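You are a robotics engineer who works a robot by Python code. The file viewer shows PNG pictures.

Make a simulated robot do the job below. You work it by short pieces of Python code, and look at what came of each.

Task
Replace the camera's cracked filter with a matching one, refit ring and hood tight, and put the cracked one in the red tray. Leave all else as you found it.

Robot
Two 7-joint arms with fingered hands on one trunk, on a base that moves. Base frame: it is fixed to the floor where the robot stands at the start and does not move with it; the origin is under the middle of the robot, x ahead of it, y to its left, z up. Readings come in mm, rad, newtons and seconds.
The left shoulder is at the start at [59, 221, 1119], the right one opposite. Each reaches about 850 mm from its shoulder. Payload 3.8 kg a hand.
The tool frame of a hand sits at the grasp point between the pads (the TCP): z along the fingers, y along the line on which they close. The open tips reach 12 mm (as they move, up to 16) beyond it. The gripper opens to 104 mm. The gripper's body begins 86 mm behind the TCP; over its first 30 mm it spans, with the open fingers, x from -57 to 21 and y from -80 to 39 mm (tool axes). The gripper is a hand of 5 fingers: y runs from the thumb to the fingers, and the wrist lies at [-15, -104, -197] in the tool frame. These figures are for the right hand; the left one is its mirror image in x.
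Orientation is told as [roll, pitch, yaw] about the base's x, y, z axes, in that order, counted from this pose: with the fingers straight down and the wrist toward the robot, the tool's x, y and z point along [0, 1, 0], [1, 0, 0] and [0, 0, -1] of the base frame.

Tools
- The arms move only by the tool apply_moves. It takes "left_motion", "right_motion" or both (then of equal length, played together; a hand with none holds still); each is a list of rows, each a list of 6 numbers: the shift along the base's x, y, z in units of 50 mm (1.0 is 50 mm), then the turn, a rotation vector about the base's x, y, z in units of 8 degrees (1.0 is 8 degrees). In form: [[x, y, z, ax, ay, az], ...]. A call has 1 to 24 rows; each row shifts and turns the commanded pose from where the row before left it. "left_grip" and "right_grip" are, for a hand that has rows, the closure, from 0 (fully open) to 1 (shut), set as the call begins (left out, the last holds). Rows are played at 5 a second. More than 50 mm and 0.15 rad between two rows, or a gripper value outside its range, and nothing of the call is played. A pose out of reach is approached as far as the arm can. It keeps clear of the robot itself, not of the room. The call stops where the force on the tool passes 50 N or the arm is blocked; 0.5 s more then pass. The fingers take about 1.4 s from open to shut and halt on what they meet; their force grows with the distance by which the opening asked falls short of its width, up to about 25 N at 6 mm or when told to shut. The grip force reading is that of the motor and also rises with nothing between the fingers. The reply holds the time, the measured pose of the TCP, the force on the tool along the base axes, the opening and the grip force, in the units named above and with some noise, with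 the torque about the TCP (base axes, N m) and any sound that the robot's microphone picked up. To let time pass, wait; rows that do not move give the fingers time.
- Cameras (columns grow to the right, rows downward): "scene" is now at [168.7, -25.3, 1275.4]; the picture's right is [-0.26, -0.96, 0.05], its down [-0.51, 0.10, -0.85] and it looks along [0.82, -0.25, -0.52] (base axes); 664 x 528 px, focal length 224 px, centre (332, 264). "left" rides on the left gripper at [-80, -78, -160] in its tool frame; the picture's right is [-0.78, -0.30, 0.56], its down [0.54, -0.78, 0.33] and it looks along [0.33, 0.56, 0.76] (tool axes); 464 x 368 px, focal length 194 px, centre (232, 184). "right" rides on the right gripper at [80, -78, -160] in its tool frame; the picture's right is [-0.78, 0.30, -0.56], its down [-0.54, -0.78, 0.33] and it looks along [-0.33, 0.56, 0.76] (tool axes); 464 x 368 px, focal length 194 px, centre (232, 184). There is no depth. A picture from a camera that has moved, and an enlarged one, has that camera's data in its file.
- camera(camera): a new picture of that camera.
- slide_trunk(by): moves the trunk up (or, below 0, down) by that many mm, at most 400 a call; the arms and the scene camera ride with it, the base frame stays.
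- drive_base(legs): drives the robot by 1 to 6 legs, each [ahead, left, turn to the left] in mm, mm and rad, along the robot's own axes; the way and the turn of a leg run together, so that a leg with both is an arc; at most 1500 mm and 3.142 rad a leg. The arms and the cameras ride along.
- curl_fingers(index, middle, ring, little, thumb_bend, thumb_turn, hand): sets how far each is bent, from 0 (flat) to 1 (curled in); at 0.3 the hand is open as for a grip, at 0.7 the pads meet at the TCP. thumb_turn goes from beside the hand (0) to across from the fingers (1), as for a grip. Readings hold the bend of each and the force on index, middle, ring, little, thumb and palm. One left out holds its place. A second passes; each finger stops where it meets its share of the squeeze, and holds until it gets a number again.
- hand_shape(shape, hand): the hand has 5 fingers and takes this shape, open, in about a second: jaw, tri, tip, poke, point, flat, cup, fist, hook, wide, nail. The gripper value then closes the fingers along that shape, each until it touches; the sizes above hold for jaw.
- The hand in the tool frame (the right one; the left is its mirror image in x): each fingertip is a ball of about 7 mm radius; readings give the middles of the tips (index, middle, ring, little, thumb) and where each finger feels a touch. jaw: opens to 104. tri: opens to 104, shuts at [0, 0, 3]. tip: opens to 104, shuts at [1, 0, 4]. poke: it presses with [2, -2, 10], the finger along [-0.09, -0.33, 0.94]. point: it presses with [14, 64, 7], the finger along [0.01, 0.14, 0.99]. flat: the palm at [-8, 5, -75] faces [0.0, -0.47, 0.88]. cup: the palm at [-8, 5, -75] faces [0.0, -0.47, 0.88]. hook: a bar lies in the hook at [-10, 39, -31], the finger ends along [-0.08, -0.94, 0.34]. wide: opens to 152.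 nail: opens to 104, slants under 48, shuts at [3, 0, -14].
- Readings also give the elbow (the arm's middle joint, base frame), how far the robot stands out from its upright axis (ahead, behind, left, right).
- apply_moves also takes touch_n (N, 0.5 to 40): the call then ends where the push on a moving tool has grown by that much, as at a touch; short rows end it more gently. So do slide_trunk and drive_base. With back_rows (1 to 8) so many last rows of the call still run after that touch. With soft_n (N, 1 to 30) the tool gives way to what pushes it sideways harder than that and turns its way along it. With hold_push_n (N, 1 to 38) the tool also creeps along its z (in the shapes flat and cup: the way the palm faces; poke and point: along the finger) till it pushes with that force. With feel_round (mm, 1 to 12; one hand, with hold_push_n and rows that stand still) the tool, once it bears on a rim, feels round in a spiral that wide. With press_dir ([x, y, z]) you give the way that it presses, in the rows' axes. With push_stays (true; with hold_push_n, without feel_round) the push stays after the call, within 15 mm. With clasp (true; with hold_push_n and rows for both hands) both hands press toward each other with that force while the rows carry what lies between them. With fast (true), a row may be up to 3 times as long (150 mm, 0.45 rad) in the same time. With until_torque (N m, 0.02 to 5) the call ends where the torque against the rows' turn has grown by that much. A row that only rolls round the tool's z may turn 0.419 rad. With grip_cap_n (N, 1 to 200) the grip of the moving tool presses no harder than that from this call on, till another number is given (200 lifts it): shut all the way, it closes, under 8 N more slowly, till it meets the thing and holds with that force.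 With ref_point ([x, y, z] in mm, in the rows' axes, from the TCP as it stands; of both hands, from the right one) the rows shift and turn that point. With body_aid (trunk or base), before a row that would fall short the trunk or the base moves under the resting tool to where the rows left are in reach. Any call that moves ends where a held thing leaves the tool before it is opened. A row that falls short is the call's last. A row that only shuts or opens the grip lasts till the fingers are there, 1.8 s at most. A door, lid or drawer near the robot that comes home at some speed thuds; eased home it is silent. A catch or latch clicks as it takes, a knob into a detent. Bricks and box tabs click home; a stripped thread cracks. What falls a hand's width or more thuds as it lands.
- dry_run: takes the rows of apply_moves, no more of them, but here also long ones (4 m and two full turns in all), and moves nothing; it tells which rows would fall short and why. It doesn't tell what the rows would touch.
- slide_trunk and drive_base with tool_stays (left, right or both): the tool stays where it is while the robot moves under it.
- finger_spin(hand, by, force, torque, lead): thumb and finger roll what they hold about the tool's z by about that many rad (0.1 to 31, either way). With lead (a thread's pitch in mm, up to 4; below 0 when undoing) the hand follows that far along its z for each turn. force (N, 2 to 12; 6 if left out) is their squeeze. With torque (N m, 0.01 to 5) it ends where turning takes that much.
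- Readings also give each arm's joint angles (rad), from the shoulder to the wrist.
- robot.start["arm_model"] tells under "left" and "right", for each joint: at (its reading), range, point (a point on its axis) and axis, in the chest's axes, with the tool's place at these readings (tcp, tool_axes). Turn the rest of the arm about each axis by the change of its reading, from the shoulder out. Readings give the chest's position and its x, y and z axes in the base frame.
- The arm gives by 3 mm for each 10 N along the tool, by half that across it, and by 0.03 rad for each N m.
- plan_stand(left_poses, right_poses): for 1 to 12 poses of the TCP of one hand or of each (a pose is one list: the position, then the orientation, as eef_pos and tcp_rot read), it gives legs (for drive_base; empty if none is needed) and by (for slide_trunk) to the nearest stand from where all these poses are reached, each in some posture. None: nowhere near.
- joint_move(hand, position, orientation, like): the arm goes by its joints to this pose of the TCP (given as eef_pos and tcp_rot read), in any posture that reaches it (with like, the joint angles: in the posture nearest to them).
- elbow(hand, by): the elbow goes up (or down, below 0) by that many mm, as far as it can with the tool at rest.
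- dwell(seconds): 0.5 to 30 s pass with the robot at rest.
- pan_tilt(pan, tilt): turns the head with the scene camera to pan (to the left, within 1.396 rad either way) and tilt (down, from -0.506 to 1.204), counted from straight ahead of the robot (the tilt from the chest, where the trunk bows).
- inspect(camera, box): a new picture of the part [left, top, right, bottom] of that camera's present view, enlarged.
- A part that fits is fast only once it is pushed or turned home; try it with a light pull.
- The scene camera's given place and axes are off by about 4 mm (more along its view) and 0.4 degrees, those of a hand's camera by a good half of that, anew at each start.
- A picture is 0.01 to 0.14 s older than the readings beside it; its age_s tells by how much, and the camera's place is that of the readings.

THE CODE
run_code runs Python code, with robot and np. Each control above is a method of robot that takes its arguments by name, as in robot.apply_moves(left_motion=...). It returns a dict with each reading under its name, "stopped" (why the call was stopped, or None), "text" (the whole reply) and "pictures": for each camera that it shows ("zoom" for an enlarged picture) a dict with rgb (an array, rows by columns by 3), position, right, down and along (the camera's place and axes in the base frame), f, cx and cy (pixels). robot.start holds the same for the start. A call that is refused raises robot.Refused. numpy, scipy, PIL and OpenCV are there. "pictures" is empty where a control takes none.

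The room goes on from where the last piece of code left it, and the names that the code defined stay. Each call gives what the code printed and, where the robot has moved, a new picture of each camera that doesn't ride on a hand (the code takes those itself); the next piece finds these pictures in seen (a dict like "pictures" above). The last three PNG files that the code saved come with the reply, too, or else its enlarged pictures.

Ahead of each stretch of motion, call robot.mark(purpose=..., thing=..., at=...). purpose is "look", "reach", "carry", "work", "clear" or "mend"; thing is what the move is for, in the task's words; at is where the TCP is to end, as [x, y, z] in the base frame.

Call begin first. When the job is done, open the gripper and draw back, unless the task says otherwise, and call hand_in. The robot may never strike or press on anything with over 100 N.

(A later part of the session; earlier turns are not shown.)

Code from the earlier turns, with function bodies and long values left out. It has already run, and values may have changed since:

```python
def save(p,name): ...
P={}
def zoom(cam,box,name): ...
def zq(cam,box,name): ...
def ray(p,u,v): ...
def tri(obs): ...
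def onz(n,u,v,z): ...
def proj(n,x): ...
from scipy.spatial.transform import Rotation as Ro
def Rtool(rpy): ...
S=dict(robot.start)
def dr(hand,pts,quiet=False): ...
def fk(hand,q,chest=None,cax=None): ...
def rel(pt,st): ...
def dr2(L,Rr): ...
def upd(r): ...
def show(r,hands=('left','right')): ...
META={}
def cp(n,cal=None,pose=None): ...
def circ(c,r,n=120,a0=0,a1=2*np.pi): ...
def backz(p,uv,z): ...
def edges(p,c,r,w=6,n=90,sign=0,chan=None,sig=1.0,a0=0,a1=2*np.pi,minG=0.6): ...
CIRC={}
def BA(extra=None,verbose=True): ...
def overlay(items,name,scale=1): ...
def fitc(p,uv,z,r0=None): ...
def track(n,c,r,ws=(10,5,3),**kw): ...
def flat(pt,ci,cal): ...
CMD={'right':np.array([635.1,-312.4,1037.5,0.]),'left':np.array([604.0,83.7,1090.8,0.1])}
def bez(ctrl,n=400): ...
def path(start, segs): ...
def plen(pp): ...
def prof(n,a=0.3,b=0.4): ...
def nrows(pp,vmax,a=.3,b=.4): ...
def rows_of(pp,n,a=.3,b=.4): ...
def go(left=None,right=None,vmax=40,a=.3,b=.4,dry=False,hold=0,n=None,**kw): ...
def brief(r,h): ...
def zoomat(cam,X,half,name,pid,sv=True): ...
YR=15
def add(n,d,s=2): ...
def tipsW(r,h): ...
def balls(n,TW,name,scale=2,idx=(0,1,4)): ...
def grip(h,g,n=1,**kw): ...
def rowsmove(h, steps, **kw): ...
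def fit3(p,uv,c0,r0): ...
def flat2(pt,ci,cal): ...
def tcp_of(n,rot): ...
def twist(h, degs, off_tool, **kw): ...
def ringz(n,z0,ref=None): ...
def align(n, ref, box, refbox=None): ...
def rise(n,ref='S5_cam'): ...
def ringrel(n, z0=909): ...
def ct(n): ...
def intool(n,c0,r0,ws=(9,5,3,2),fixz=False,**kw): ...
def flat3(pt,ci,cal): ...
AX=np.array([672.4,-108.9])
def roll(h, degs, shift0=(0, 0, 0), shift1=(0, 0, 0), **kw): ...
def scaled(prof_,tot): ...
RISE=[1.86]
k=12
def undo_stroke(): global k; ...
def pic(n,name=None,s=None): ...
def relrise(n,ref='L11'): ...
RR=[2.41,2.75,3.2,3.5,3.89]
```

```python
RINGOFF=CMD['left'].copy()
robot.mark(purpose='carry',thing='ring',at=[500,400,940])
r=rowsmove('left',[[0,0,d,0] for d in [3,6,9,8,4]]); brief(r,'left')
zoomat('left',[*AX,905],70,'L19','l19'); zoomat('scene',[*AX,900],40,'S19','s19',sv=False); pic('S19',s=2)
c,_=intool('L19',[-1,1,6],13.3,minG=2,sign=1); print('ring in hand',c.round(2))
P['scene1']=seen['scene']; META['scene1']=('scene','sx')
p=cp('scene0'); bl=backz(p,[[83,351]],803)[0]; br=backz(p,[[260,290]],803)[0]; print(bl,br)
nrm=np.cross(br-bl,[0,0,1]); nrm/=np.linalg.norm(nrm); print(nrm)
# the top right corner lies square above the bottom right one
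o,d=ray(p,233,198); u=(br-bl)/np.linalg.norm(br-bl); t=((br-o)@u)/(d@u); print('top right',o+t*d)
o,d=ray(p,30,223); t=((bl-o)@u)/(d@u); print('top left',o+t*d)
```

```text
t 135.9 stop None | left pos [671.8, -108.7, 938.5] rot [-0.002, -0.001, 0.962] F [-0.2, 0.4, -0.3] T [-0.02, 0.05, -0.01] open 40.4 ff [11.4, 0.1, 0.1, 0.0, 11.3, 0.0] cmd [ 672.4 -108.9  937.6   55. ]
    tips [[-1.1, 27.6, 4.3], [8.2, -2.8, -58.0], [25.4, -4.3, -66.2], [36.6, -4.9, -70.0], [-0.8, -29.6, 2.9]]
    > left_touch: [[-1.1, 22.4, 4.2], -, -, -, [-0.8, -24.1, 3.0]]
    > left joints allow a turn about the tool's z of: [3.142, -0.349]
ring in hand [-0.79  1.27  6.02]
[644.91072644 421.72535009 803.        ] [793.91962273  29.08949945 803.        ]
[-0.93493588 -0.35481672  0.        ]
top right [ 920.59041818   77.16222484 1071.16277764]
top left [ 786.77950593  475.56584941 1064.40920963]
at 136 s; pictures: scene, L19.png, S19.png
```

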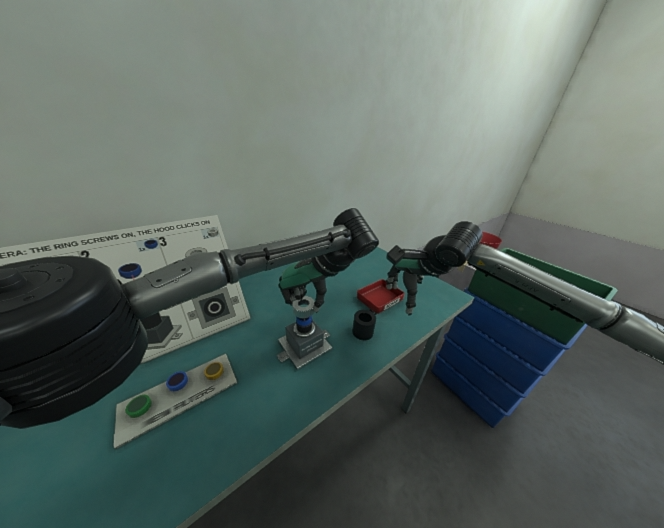

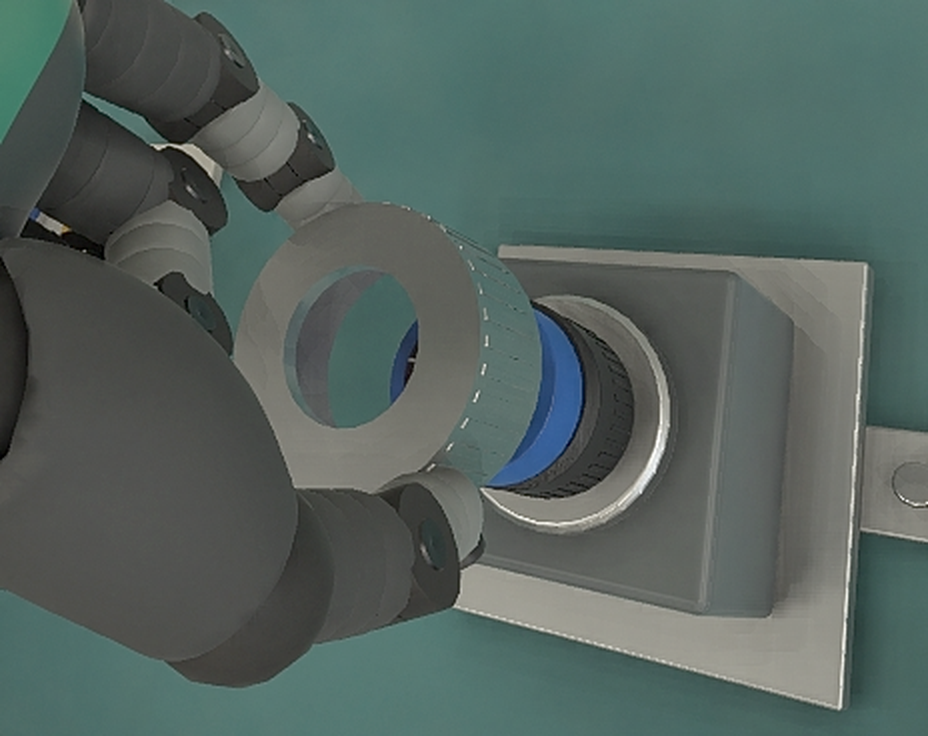

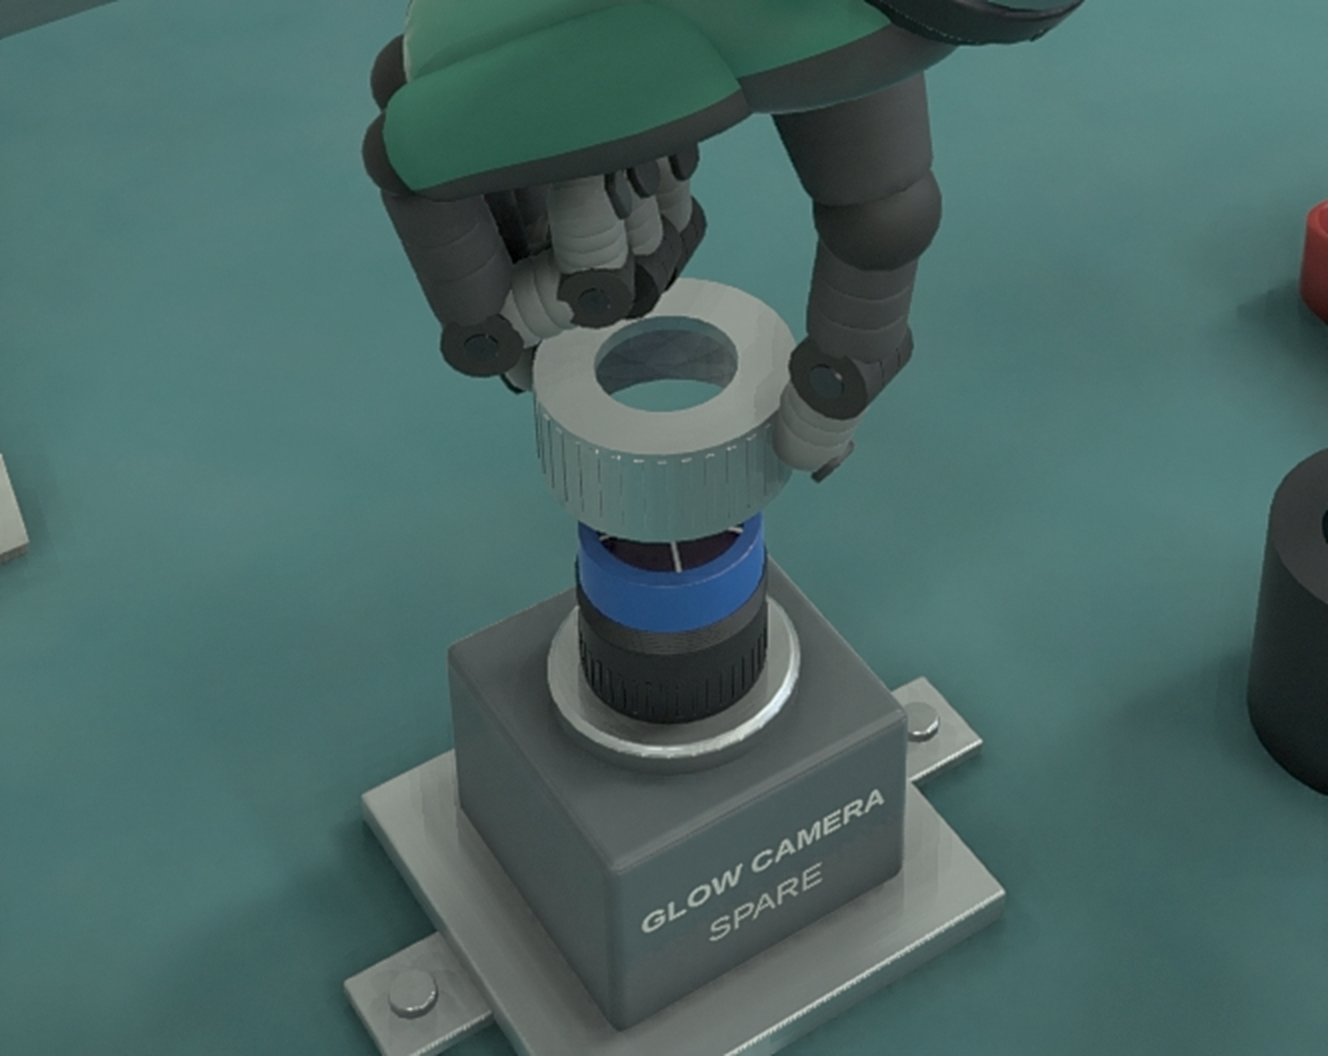

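```python
S['left_eef_pos']=list(CMD['left'][:3]); 
BL_=np.array([629.6,163.4]); TR=np.array([796.,-380.])
for park in [(520,380,950,45),(500,400,950,45),(540,350,960,30)]:
  for yb in (25,35):
    Rr=[(668,-300,940,0),(*AX,945,YR),(*AX,902,YR),(*AX,945,YR),(*TR,900,-15),(*TR,820,-15),(*TR,920,-15),(680,-100,960,10),(*BL_,920,yb),(*BL_,822,yb),(*BL_,900,yb),(*AX,945,YR)]
    L=[(600,140,960,50)]+[park]*(len(Rr)-1)
    print(park,yb,end=' '); dr2(L,Rr)
print(S['right_eef_pos'],S['chest position'],S['robot x, y, heading'],S['left_elbow'])
```

```text
(520, 380, 950, 45) 25 every row is in reach
(520, 380, 950, 45) 35 every row is in reach
(500, 400, 950, 45) 25 every row is in reach
(500, 400, 950, 45) 35 every row is in reach
(540, 350, 960, 30) 25 every row is in reach
(540, 350, 960, 30) 35 every row is in reach
[663.4, -351.9, 923.5] [133.9, -29.1, 1132.1] [121.4, -30.4, 0.003] [458.8, 112.1, 1137.6]
at 136 s; pictures: scene
```

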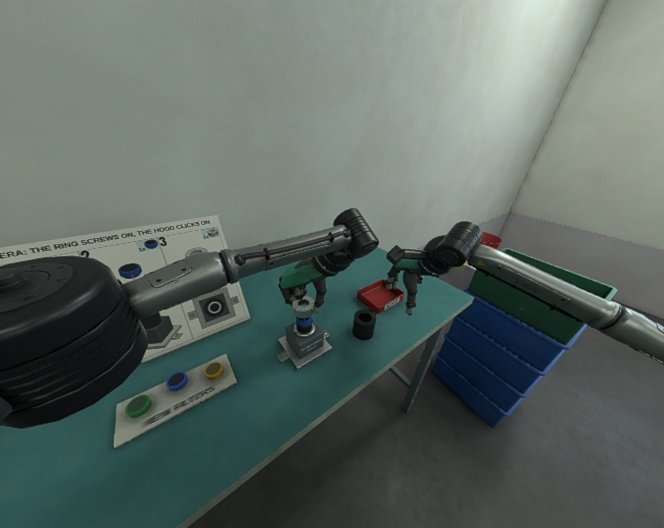

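```python
PARK=(530,360,955,45)
segL=[[(665,-60,975,54),(580,200,975,48),PARK]]
segR=[[(668,-260,945,2),(672,-130,965,13),(*AX,935,YR)]]
go(left=segL,right=segR,dry=True,vmax=42)
robot.mark(purpose='reach',thing='cracked filter (the left hand holds the ring aside)',at=[*AX,901])
r=go(left=segL,right=segR,vmax=42,right_grip=0.45); brief(r,'left'); brief(r,'right'); R20=dict(r)
zoomat('right',[*AX,885],75,'R20','r20'); zoomat('scene',[*AX,900],40,'S20','s20',sv=False); pic('S20',s=2)
zoomat('left',CMD['left'][:3],55,'L20','l20'); c,_=intool('L20',[-1,1,6],13.3,minG=2,sign=1); print('ring in hand',c.round(2))
```

```text
16 every row is in reach
t 139.8 stop None | left pos [531.3, 361.9, 956.1] rot [-0.004, -0.002, 0.787] F [0.9, 1.0, -0.2] T [-0.02, -0.01, 0.0] open 40.2 ff [11.2, 0.0, 0.0, 0.0, 11.2, 0.0] cmd [530. 360. 955.  45.]
    tips [[-1.1, 27.6, 4.3], [8.2, -2.8, -58.0], [25.4, -4.3, -66.2], [36.6, -4.9, -70.0], [-0.8, -29.6, 2.9]]
    > left_touch: [[-1.3, 22.8, 4.1], -, -, -, [-1.2, -23.6, 2.2]]
    > left joints allow a turn about the tool's z of: [4.189, -1.571]
    > right joints allow a turn about the tool's z of: [2.793, -0.524]
t 139.8 stop None | right pos [672.5, -111.7, 933.9] rot [-0.002, 0.006, 0.26] F [0.0, -1.1, 0.8] T [0.03, 0.04, 0.02] open 58.5 ff [0.0, 0.0, 0.0, 0.0, 0.0, 0.0] cmd [ 672.4 -108.9  935.    15. ]
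    tips [[7.7, 36.0, 4.4], [-9.5, 35.8, 4.0], [-24.8, -6.7, -55.5], [-35.2, -8.5, -60.7], [-0.2, -36.2, 2.5]]
    > left_touch: [[-1.3, 22.8, 4.1], -, -, -, [-1.2, -23.6, 2.2]]
    > left joints allow a turn about the tool's z of: [4.189, -1.571]
    > right joints allow a turn about the tool's z of: [2.793, -0.524]
ring in hand [-1.2   0.43  3.77]
at 140 s; pictures: scene, R20.png, S20.png, L20.png
```

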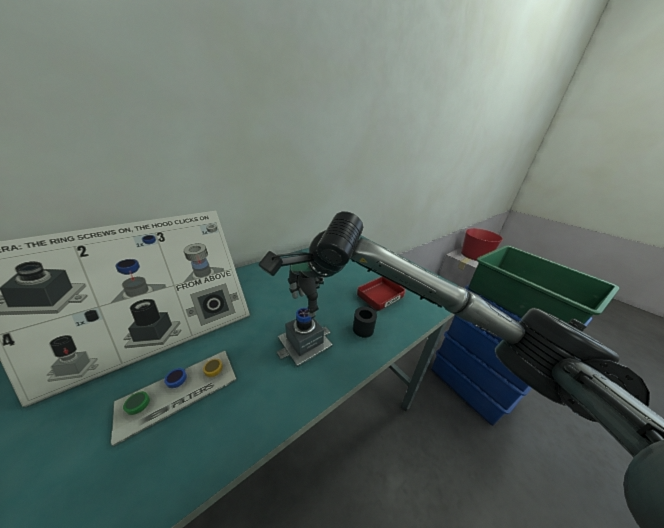

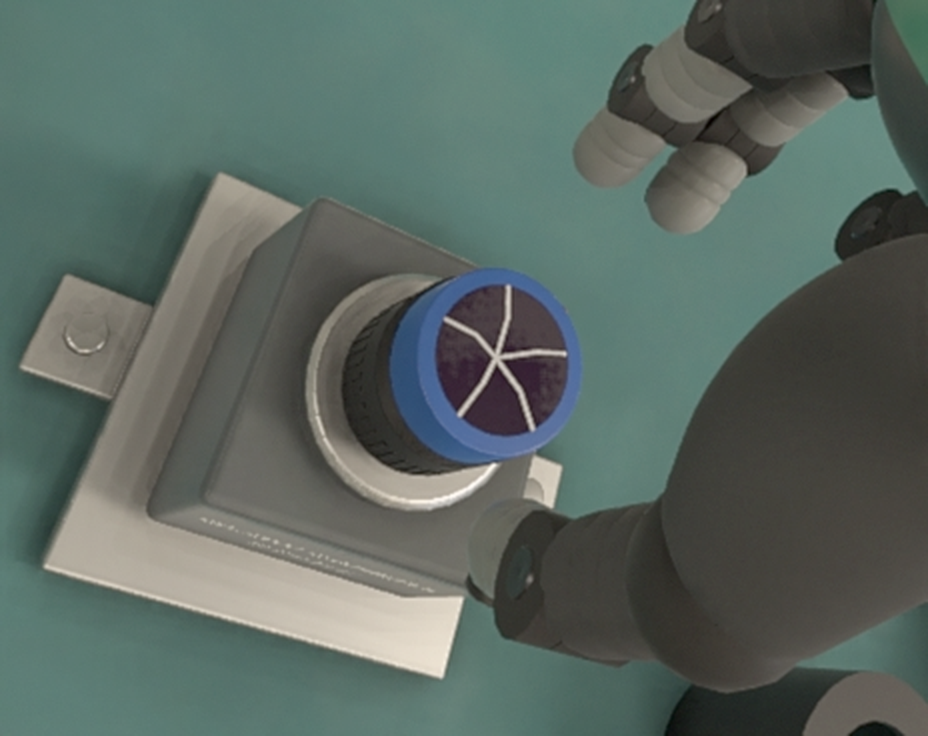

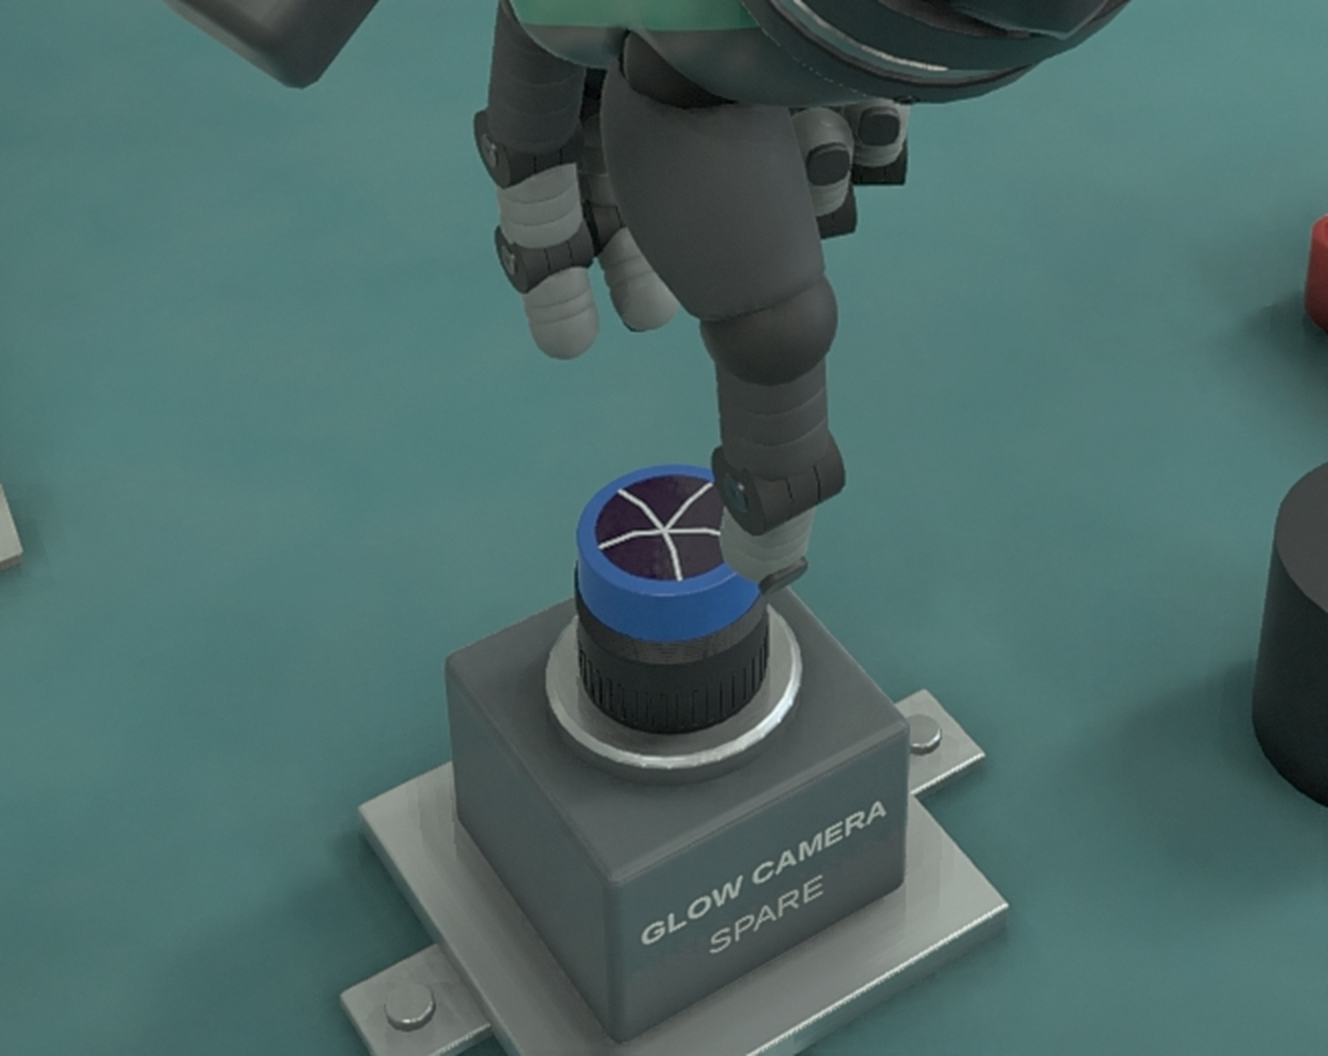

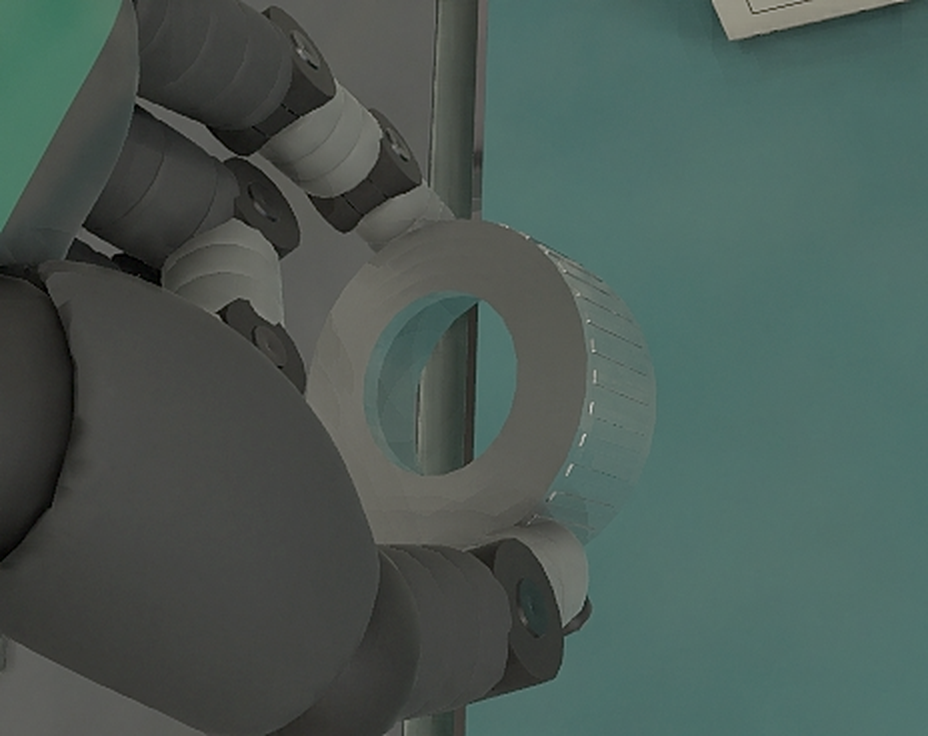

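```python
add('R20',dict(FL=(44,567),FR=(442,678),BL=(220,173),boltl=(86,332)))
add('S20',dict(BL=(358,808),FR=(1008,906),boltl=(409,1002),boltr=(924,732)))
add('L19',dict(FL=(500,246),BL=(868,263),BR=(843,709)) if False else {})
BLUE=[-1,0,1]
CIRC['cr']=dict(c=np.r_[AX,903.7],r=14.4,obs={})
it=[]
for n in ['R20','S20']:
    uv,c,rr=track(n,np.r_[AX,903.7],14.4,ws=(9,4,2),minG=2,chan=BLUE,sign=1); CIRC['cr']['obs'][n]=uv; print(n,len(uv),c.round(2),round(rr,2)); it.append((n,[(c,rr)],uv))
uv,c,rr=track('R20',np.r_[AX,903.7],17.7,ws=(5,3,2),minG=2,chan=BLUE,sign=-1,a0=np.radians(-170),a1=np.radians(40)); print('outer',c.round(2),rr)
def flat4(pt,ci,cal): return np.r_[flat3(pt,ci,cal),(ci['cr'][:2]-ci['hood'][:2])/.3,(ci['cr'][3]-ci['b'][3])/.05,(ci['cr'][2]-pt['crack'][2]+.2)/.3]
BA(flat4)
c,_=intool('R20',[0,1,-31],CIRC['cr']['r'],minG=2,chan=BLUE,sign=1); print('filter in hand frame',c.round(2))
print(tcp_of('R20',R20['right_tcp_rot']))
p=cp('S20'); 
overlay([('S20',[(np.r_[AX,z],17.7) for z in (903.7,891.7)]+[(np.r_[AX,z],18.5) for z in (886,)],[])],'ov.png',2)
```

```text
R20 90 [ 670.75 -108.76  903.7 ] 14.28
S20 67 [ 671.79 -108.77  903.7 ] 14.34
outer [ 670.3  -108.62  903.7 ] 17.877618487577653
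cost 95.2 2583
scene [-0.2  1.8  7.9] [-0.25 -0.15  0.03]
left [-1.   0.1 -0.5] [ 0.15 -0.05 -0.11]
right [ 0.6 -0.9  1.1] [-0.05 -0.02  0.25]
FL [608.2 -81.1 809. ] [0.7 0.6 1.4]
FR [ 644.6 -173.3  809. ] [0.7 0.7 1.4]
BL [700.2 -44.6 808.9] [0.8 0.6 1.4]
BR [ 736.8 -137.   809. ] [0.9 0.7 1.4]
crack [ 671.8 -107.4  903.5] [0.7 0.6 1.3]
boltl [649.9 -51.1 808. ] [0.7 0.6 1.4]
boltr [ 694.6 -166.8  808. ] [0.8 0.7 1.4]
matBL [613.7 265.2 807.1] [1.4 1.4 2.1]
matBR [686.3  79.4 807. ] [1.6 0.9 2.1]
matFR [607.4  48.  807. ] [1.3 0.8 2.1]
boardTR [ 934.7   81.6 1066.8] [15.   2.2  4.7]
hood [ 672.3 -108.9  915.4   29.4] [0.7 0.6 1.3 0.1]
g [593.3 217.  825.5  14.5] [1.  1.  1.7 0.1]
b [629.6 163.2 825.5  14.4] [1.  0.9 1.7 0.1]
y [637.1  95.  825.5  14.4] [1.  0.7 1.6 0.1]
ring [ 672.4 -108.9  907.    24.5] [0.7 0.6 1.3 0.1]
ringi [ 672.4 -109.   906.9   13.3] [0.6 0.6 1.3 0. ]
ring9 [ 672.4 -109.   908.1   13.3] [0.6 0.6 1.3 0.1]
cr [ 672.2 -108.8  903.3   14.4] [0.7 0.6 1.3 0.1]
filter in hand frame [  0.89   1.54 -29.46]
(array([ 670.998931  , -110.41491467,  931.79519981]), array([0.66642842, 0.19766115, 0.4391676 ]))
at 140 s; pictures: ov.png
```

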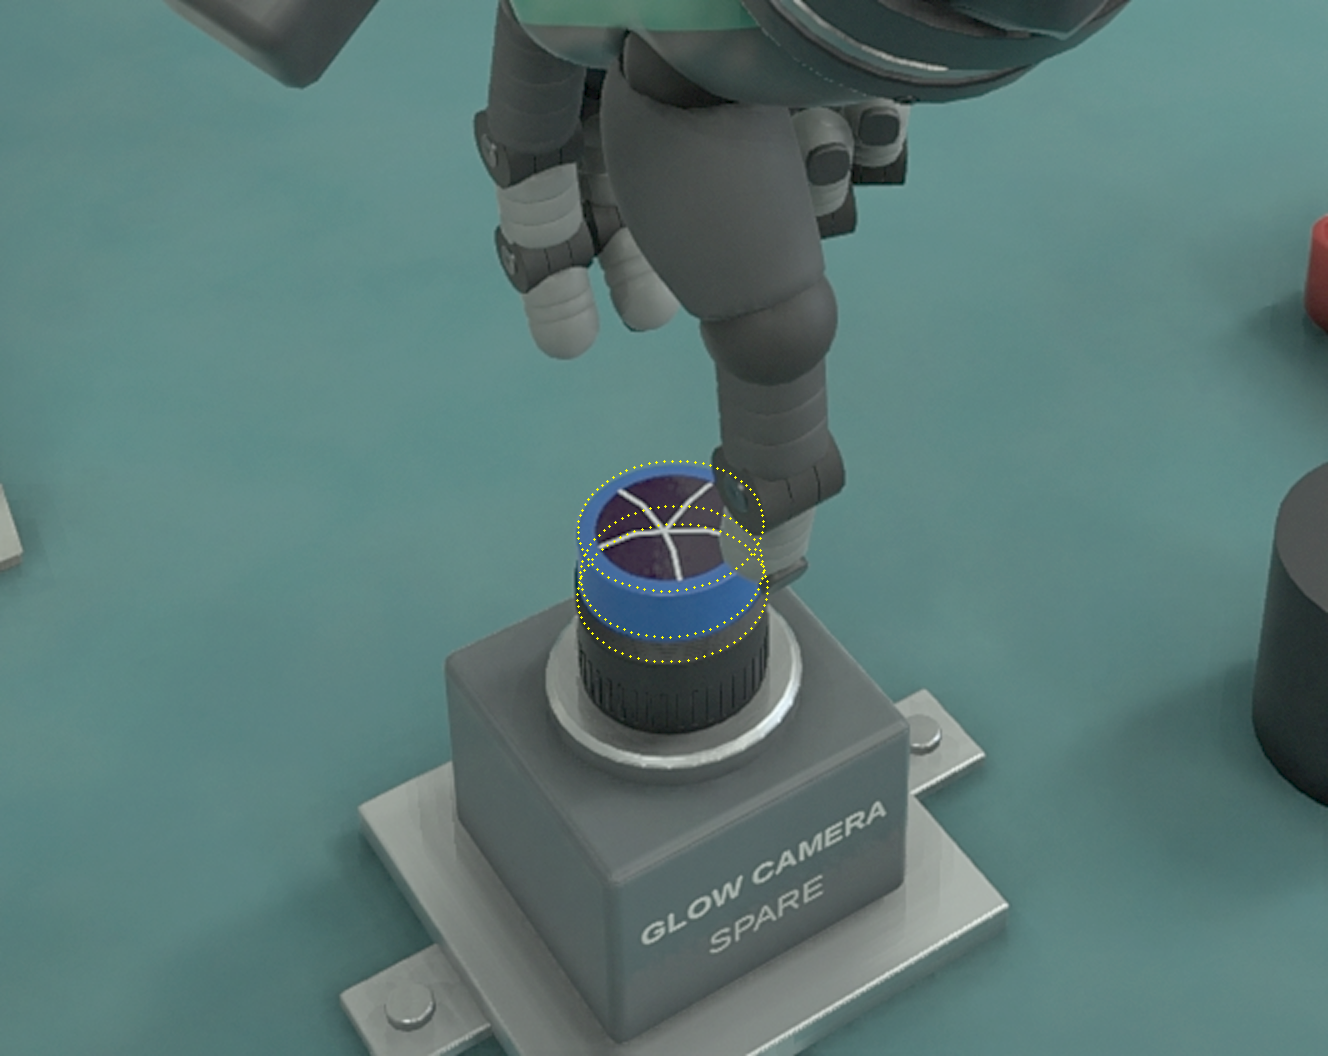

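```python
AX=np.array([672.3,-108.9])
CMD['right']=np.array([671.7,-110.4,932.9,15.])
def toU(h,v): return Ro.from_euler('z',CMD[h][3],degrees=True).apply(np.array(v,float))
tgt=CMD['right']+np.r_[toU('right',[0,1.5,-31.2]),0]
r=go(right=[[tgt]],vmax=14,right_grip=0.53); brief(r,'right')
r=grip('right',1.0,grip_cap_n=10); brief(r,'right')
FG=CMD['right'].copy()
zoomat('right',[*AX,895],55,'R21','r21'); zoomat('scene',[*AX,900],40,'S21','s21',sv=False); pic('S21',s=2)
c,_=intool('R21',[1,0,2],14.4,minG=2,chan=BLUE,sign=1); print('filter in hand frame',c.round(2)); FC0=c
```

```text
t 140.9 stop None | right pos [672.9, -108.6, 901.8] rot [-0.002, 0.006, 0.26] F [0.2, -0.4, -0.1] T [-0.01, -0.04, -0.03] open 48.9 ff [0.0, 0.0, 0.1, 0.0, 0.0, 0.1] cmd [ 671.3 -109.   901.7   15. ]
    tips [[9.1, 30.7, 3.7], [-9.6, 31.9, 3.3], [-24.8, -6.7, -55.5], [-36.1, -8.2, -62.1], [0.4, -31.8, 3.5]]
    > left_touch: [[-0.7, 22.8, 4.4], -, -, -, [-1.5, -23.8, 2.9]]
    > right joints allow a turn about the tool's z of: [5.585, -0.524]
t 142.7 stop None | right pos [673.2, -108.5, 901.9] rot [-0.002, 0.006, 0.26] F [0.9, -0.1, -0.4] T [0.06, -0.06, -0.03] open 32.1 ff [2.7, 3.4, 0.0, 0.1, 5.0, 0.1] cmd [ 671.3 -109.   901.7   15. ]
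    tips [[8.3, 21.6, 4.4], [-9.4, 22.2, 3.6], [-24.6, -6.8, -58.8], [-35.6, -8.0, -67.1], [0.7, -23.0, 2.2]]
    > left_mean force: [-0.06, 0.02, -0.68]
    > left_touch: [[-0.5, 22.9, 3.7], -, -, -, [-0.9, -23.7, 2.9]]
    > right_mean force: [0.46, -0.07, 0.16]
    > right_touch: [[6.3, 16.0, 3.7], [-7.0, 16.2, 3.3], -, -, [0.3, -16.7, 2.3]]
    > right joints allow a turn about the tool's z of: [5.585, -0.524]
filter in hand frame [ 0.26 -0.93  2.1 ]
at 143 s; pictures: scene, R21.png, S21.png
```

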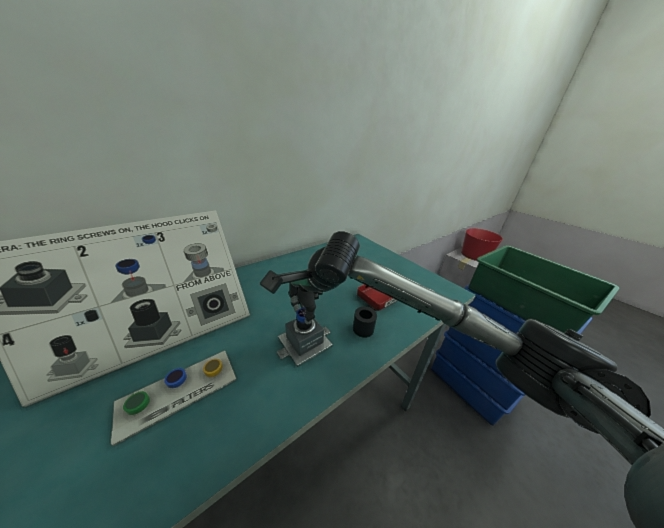

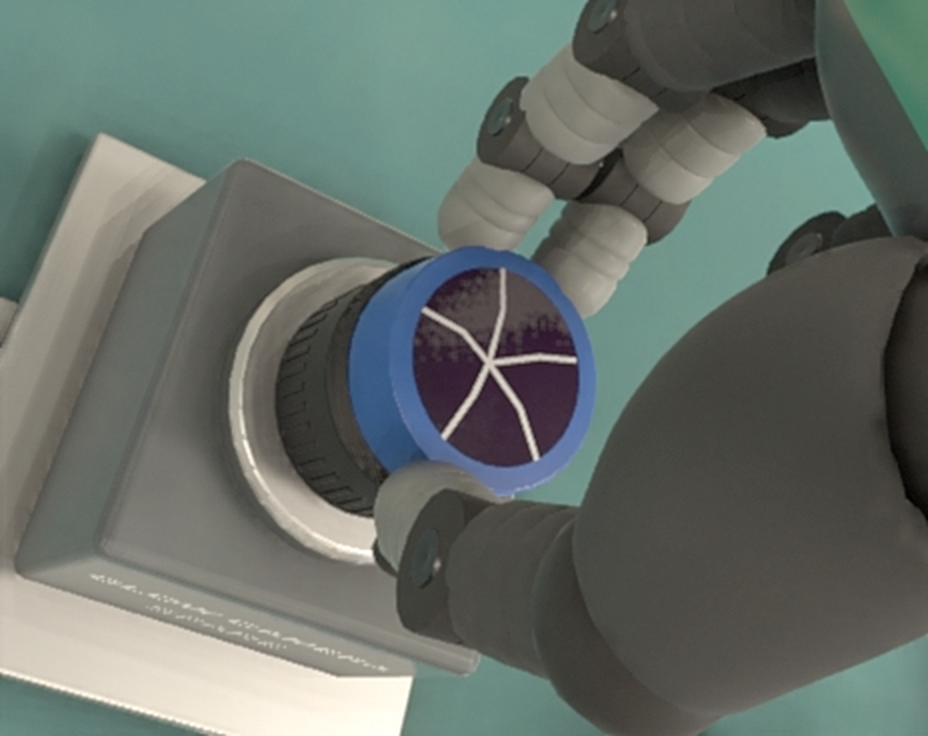

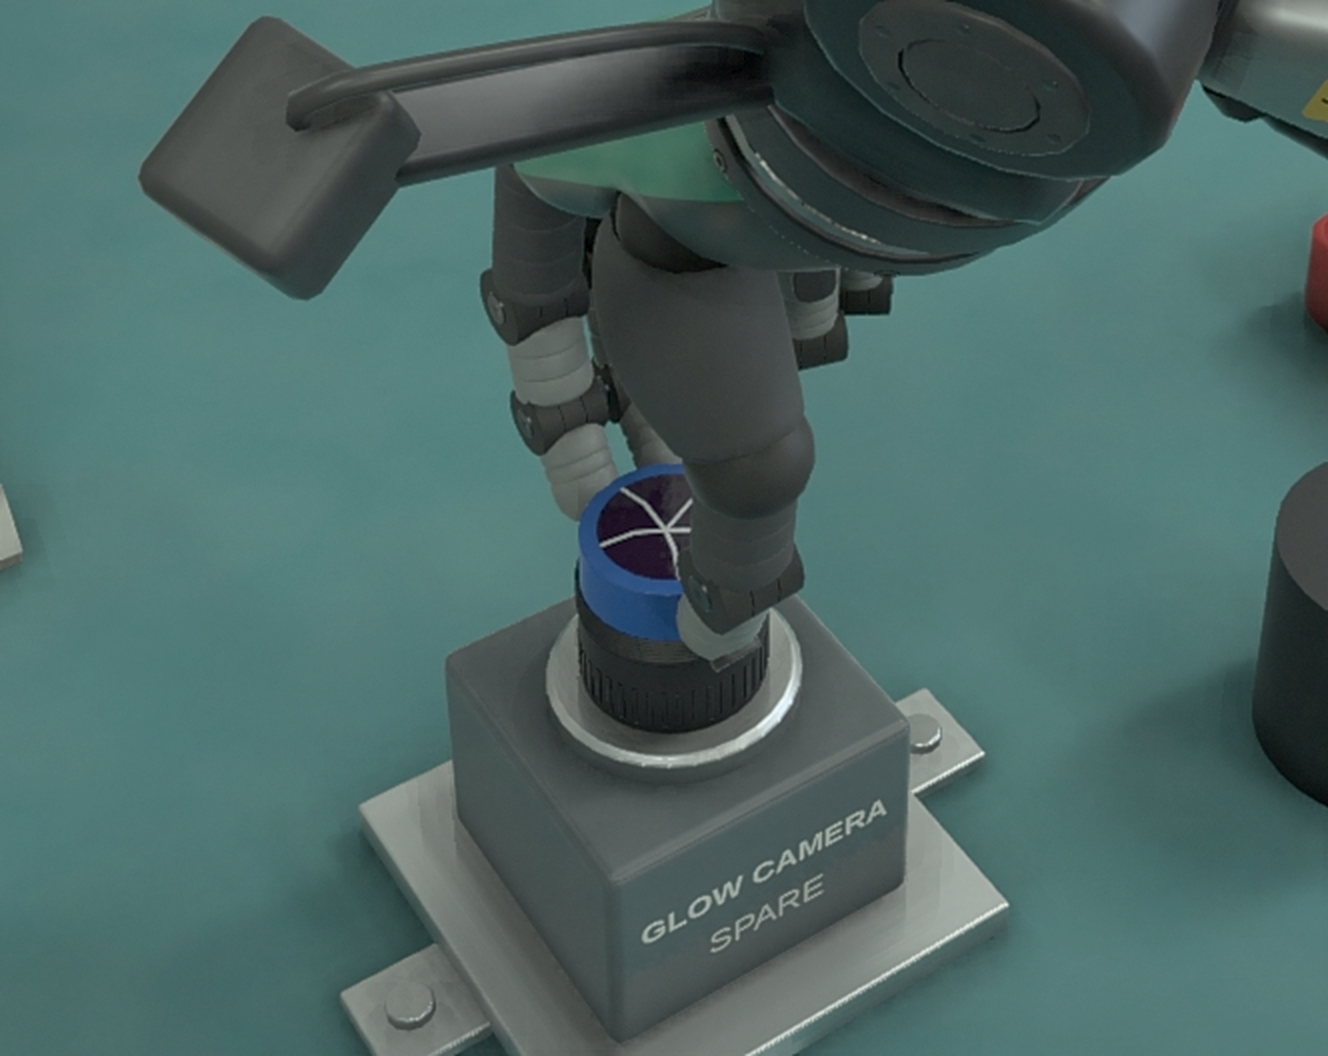

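```python
TR=np.array([799.,-381.])
x,y=CMD['right'][:2]
seg=[[(x,y,922,YR)],[(x,y,955,YR),(750,-270,960,-3),(*TR,935,-15),(*TR,833,-15)]]
pp=path(CMD['right'],seg); n=nrows(pp,38,.4,.35); print(n,np.round(np.array(rows_of(pp,n,.4,.35))[:,:3]*50,1))
go(right=seg,vmax=38,a=.4,b=.35,dry=True)
robot.mark(purpose='carry',thing='cracked filter',at=[*TR,823])
r=rowsmove('right',[[0,0,d,0] for d in [1.5,3,4,3]]); brief(r,'right')
zoomat('right',[*AX,895],55,'R22','r22')
c,_=intool('R22',[0,-1,2],14.4,minG=2,chan=BLUE,sign=1); print('filter in hand frame',c.round(2))
if np.linalg.norm(c-FC0)<2.5 and abs(r['right_contact_force'][2])<2.5:
    r=go(right=seg,vmax=38,a=.3,b=.35); brief(r,'right')
    zoomat('right',[*TR,815],90,'R23','r23'); zoomat('scene',[*AX,890],40,'S23','s23',sv=False); pic('S23',s=2)
```

```text
14 [[  0.    0.    5.3]
 [  0.   -0.   15.4]
 [  7.8 -16.   14.6]
 [ 13.2 -27.5   6.7]
 [ 15.4 -32.2   2.8]
 [ 16.1 -34.   -0.4]
 [ 16.  -33.9  -3.5]
 [ 15.7 -33.5  -7. ]
 [ 15.  -32.4 -11.6]
 [ 13.5 -29.5 -18.2]
 [  9.5 -21.  -24.6]
 [  4.3  -9.6 -24.8]
 [  1.   -2.3 -17.2]
 [  0.1  -0.1  -6. ]]
14 every row is in reach
t 143.8 stop None | right pos [670.7, -108.5, 914.3] rot [-0.002, 0.006, 0.26] F [-0.5, -0.3, 0.0] T [-0.04, 0.03, 0.0] open 31.4 ff [2.3, 3.1, 0.0, 0.1, 5.3, 0.0] cmd [ 671.3 -109.   913.2   15. ]
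    tips [[8.7, 20.7, 4.4], [-9.5, 20.6, 4.2], [-24.7, -4.2, -64.9], [-36.2, -5.5, -69.7], [0.3, -23.8, 3.3]]
    > left_touch: [[-0.6, 23.6, 3.9], -, -, -, [-1.5, -23.9, 3.1]]
    > right_touch: [[5.6, 17.5, 4.6], [-6.3, 16.6, 3.4], -, -, [-1.2, -17.8, 2.5]]
    > right joints allow a turn about the tool's z of: [5.585, -0.524]
filter in hand frame [-0.56 -0.92  2.38]
t 147.0 stop None | right pos [800.7, -380.7, 834.1] rot [0.001, -0.002, -0.256] F [0.4, -0.7, 0.1] T [-0.01, 0.02, 0.01] open 30.2 ff [2.9, 3.5, 0.1, 0.1, 5.9, 0.0] cmd [ 799. -381.  833.  -15.]
    tips [[9.5, 21.2, 3.6], [-9.5, 20.6, 4.2], [-24.8, -4.4, -65.0], [-37.1, -5.6, -71.4], [0.3, -23.8, 3.3]]
    > left_touch: [[-0.6, 22.8, 4.2], -, -, -, [-0.8, -24.1, 3.5]]
    > right_touch: [[6.5, 16.1, 3.7], [-7.1, 17.5, 3.5], -, -, [-0.5, -18.0, 3.0]]
    > right joints allow a turn about the tool's z of: [1.222, -0.349]
at 147 s; pictures: scene, R22.png, R23.png, S23.png
```

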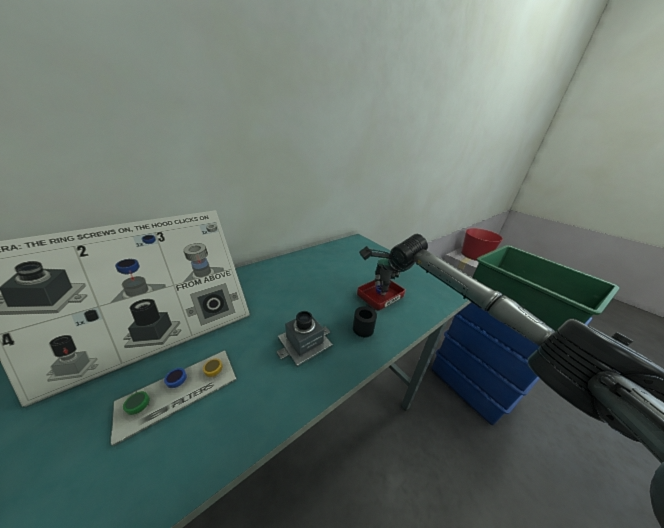

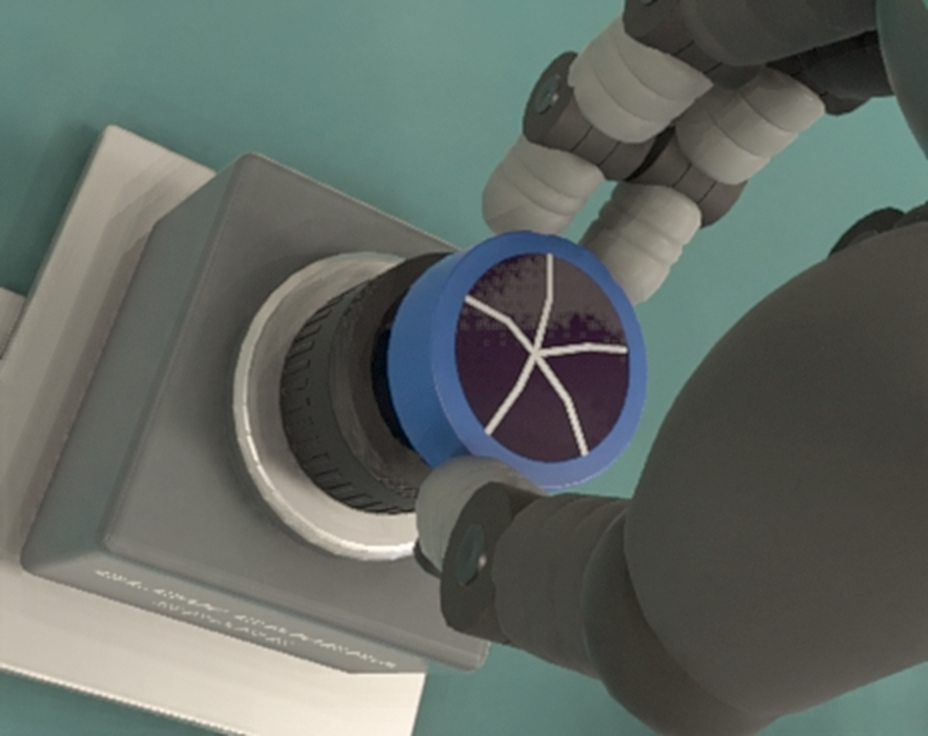

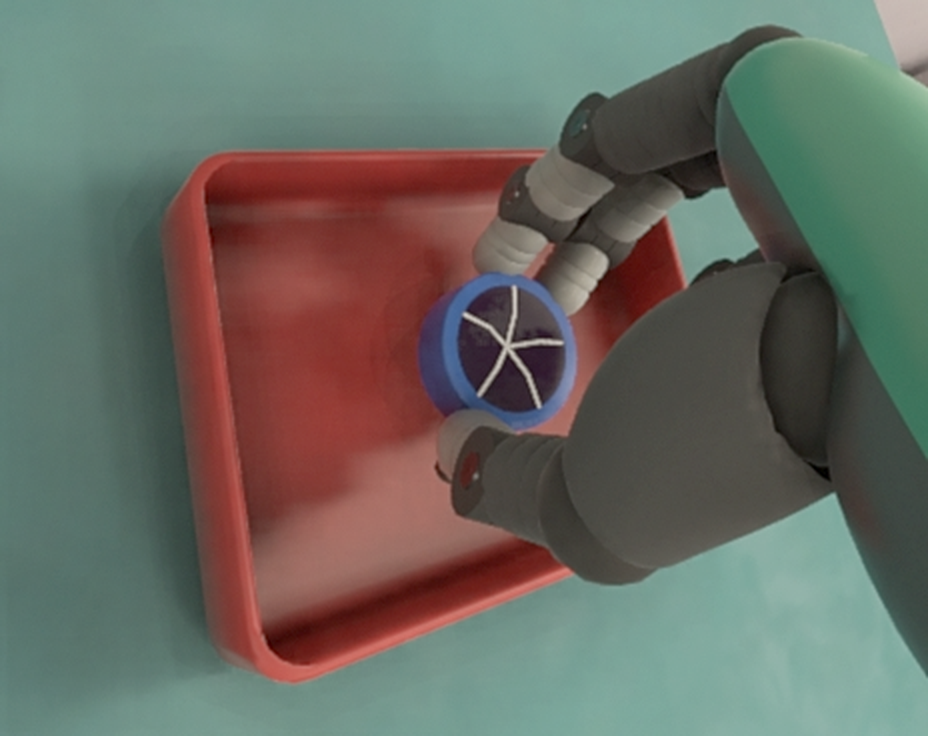

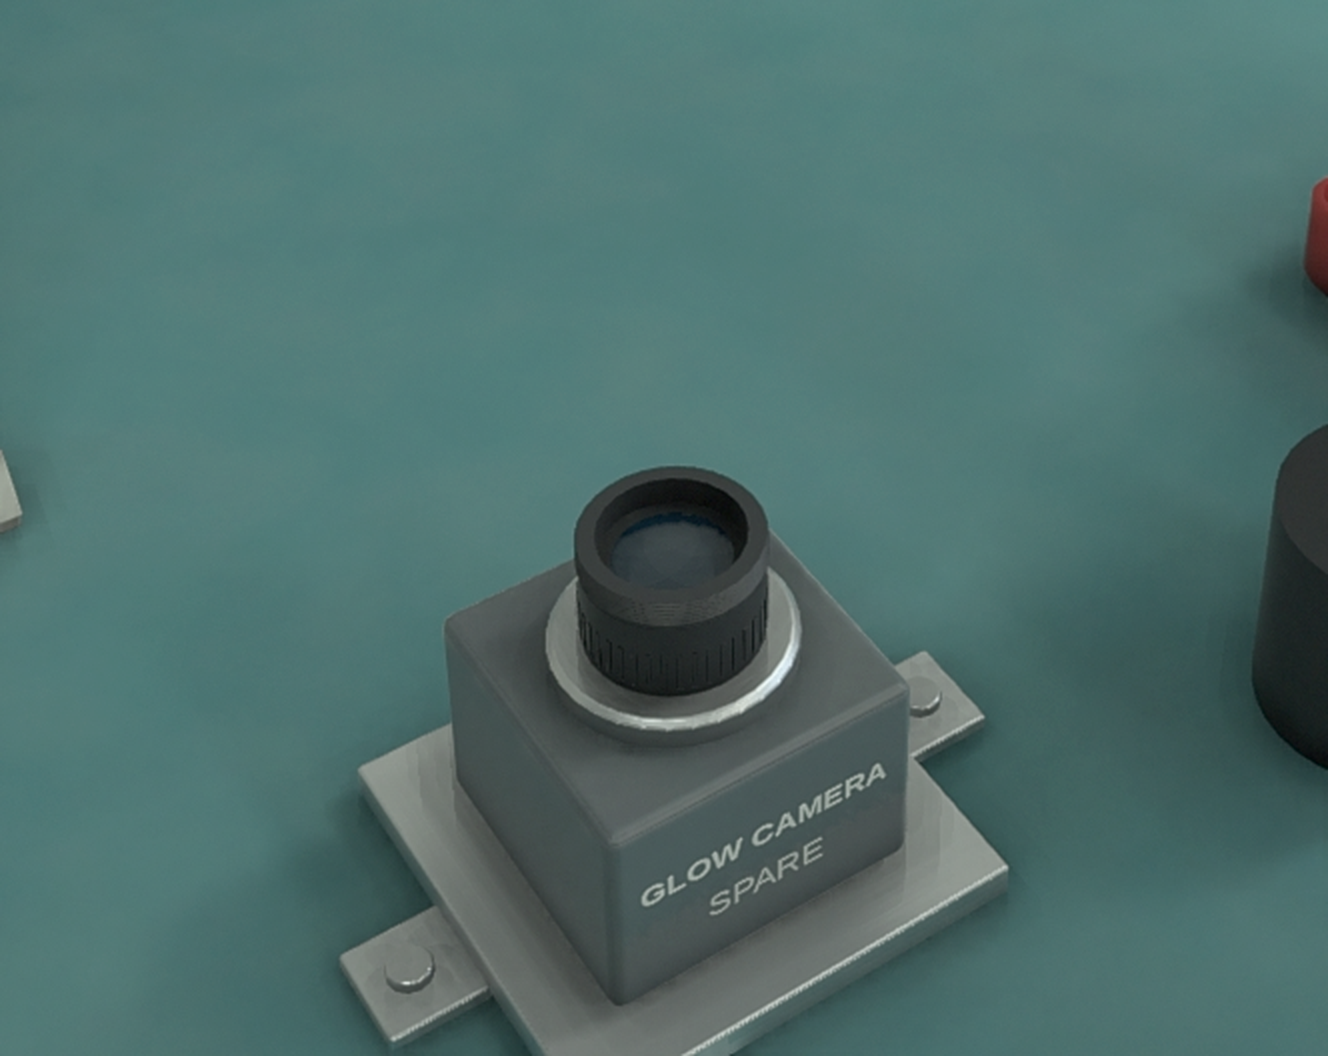

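```python
r=rowsmove('right',[[0,0,-3,0]]*2+[[0,0,-2,0]]*6,touch_n=2); brief(r,'right')
a=np.array(r['right_eef_pos'])
if r['stopped'] and 815<a[2]<828:
    CMD['right']=np.array([800.0,-380.6,a[2],-15.])
    robot.mark(purpose='clear',thing='cracked filter',at=[800,-381,860])
    r=grip('right',0.53); brief(r,'right')
    CMD['right'][2]=(a[2]+r['right_eef_pos'][2])/2
    YB=28
    seg=[[(800,-380.6,850,-15)],[(800,-380.6,990,-15),(700,-200,985,5),(640,80,985,22),(*BL_,950,YB),(*BL_,858,YB)]]
    pp=path(CMD['right'],seg); n=nrows(pp,46,.25,.3); q=CMD['right'][:3]+np.cumsum(np.array(rows_of(pp,n,.25,.3))[:,:3]*50,0); print(q.round())
    go(right=seg,vmax=46,a=.25,b=.3,dry=True)
    zoomat('right',[*TR,815],90,'R24','r24')
```

```text
t 149.0 stop stopped in row 8 (right hand): the force on the tool changed by as much as was asked; the commanded pose now lies on the row's line, as far along as the tool got | right pos [799.5, -381.4, 822.2] rot [0.001, -0.002, -0.256] F [0.0, -0.3, 1.3] T [-0.02, 0.01, 0.0] open 30.2 ff [3.3, 3.6, 0.0, 0.0, 6.6, 0.0] cmd [ 799.5 -381.4  822.2  -14.7]
    tips [[9.5, 21.2, 3.6], [-9.5, 20.6, 4.2], [-24.8, -4.4, -65.0], [-37.1, -5.6, -71.4], [1.2, -23.4, 3.0]]
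    > left_touch: [[-1.0, 22.6, 4.1], -, -, -, [-1.8, -23.5, 3.8]]
    > right_touch: [[6.3, 17.0, 3.7], [-7.4, 16.1, 4.1], -, -, [-0.2, -17.7, 2.6]]
    > right joints allow a turn about the tool's z of: [1.222, -0.349]
    > stopped in row 8 (right hand): the force on the tool changed by as much as was asked; the commanded pose now lies on the row's line, as far along as the tool got
t 150.8 stop None | right pos [798.7, -379.9, 820.0] rot [0.001, -0.002, -0.256] F [0.6, 0.8, 0.4] T [-0.03, 0.04, -0.01] open 48.3 ff [0.0, 0.0, 0.0, 0.1, 0.1, 0.0] cmd [ 800.  -380.6  822.2  -15. ]
    tips [[9.4, 31.4, 4.0], [-9.1, 31.3, 3.9], [-25.5, -7.1, -57.1], [-36.5, -8.0, -62.8], [0.9, -31.3, 3.0]]
    > left_mean force: [0.1, -0.23, -0.59]
    > left_touch: [[-1.1, 23.0, 4.2], -, -, -, [-1.6, -24.1, 2.7]]
    > right_mean force: [0.25, 0.02, 0.61]
    > right joints allow a turn about the tool's z of: [1.222, -0.349]
[[ 800. -381.  828.]
 [ 800. -381.  848.]
 [ 798. -377.  879.]
 [ 789. -359.  913.]
 [ 774. -326.  938.]
 [ 759. -288.  953.]
 [ 743. -248.  963.]
 [ 728. -207.  969.]
 [ 714. -165.  972.]
 [ 700. -123.  973.]
 [ 687.  -80.  972.]
 [ 675.  -38.  970.]
 [ 664.    5.  965.]
 [ 653.   47.  957.]
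 [ 644.   89.  946.]
 [ 636.  125.  929.]
 [ 632.  150.  905.]
 [ 630.  161.  881.]
 [ 630.  163.  864.]
 [ 630.  163.  858.]]
20 every row is in reach
at 151 s; pictures: scene, R24.png
```

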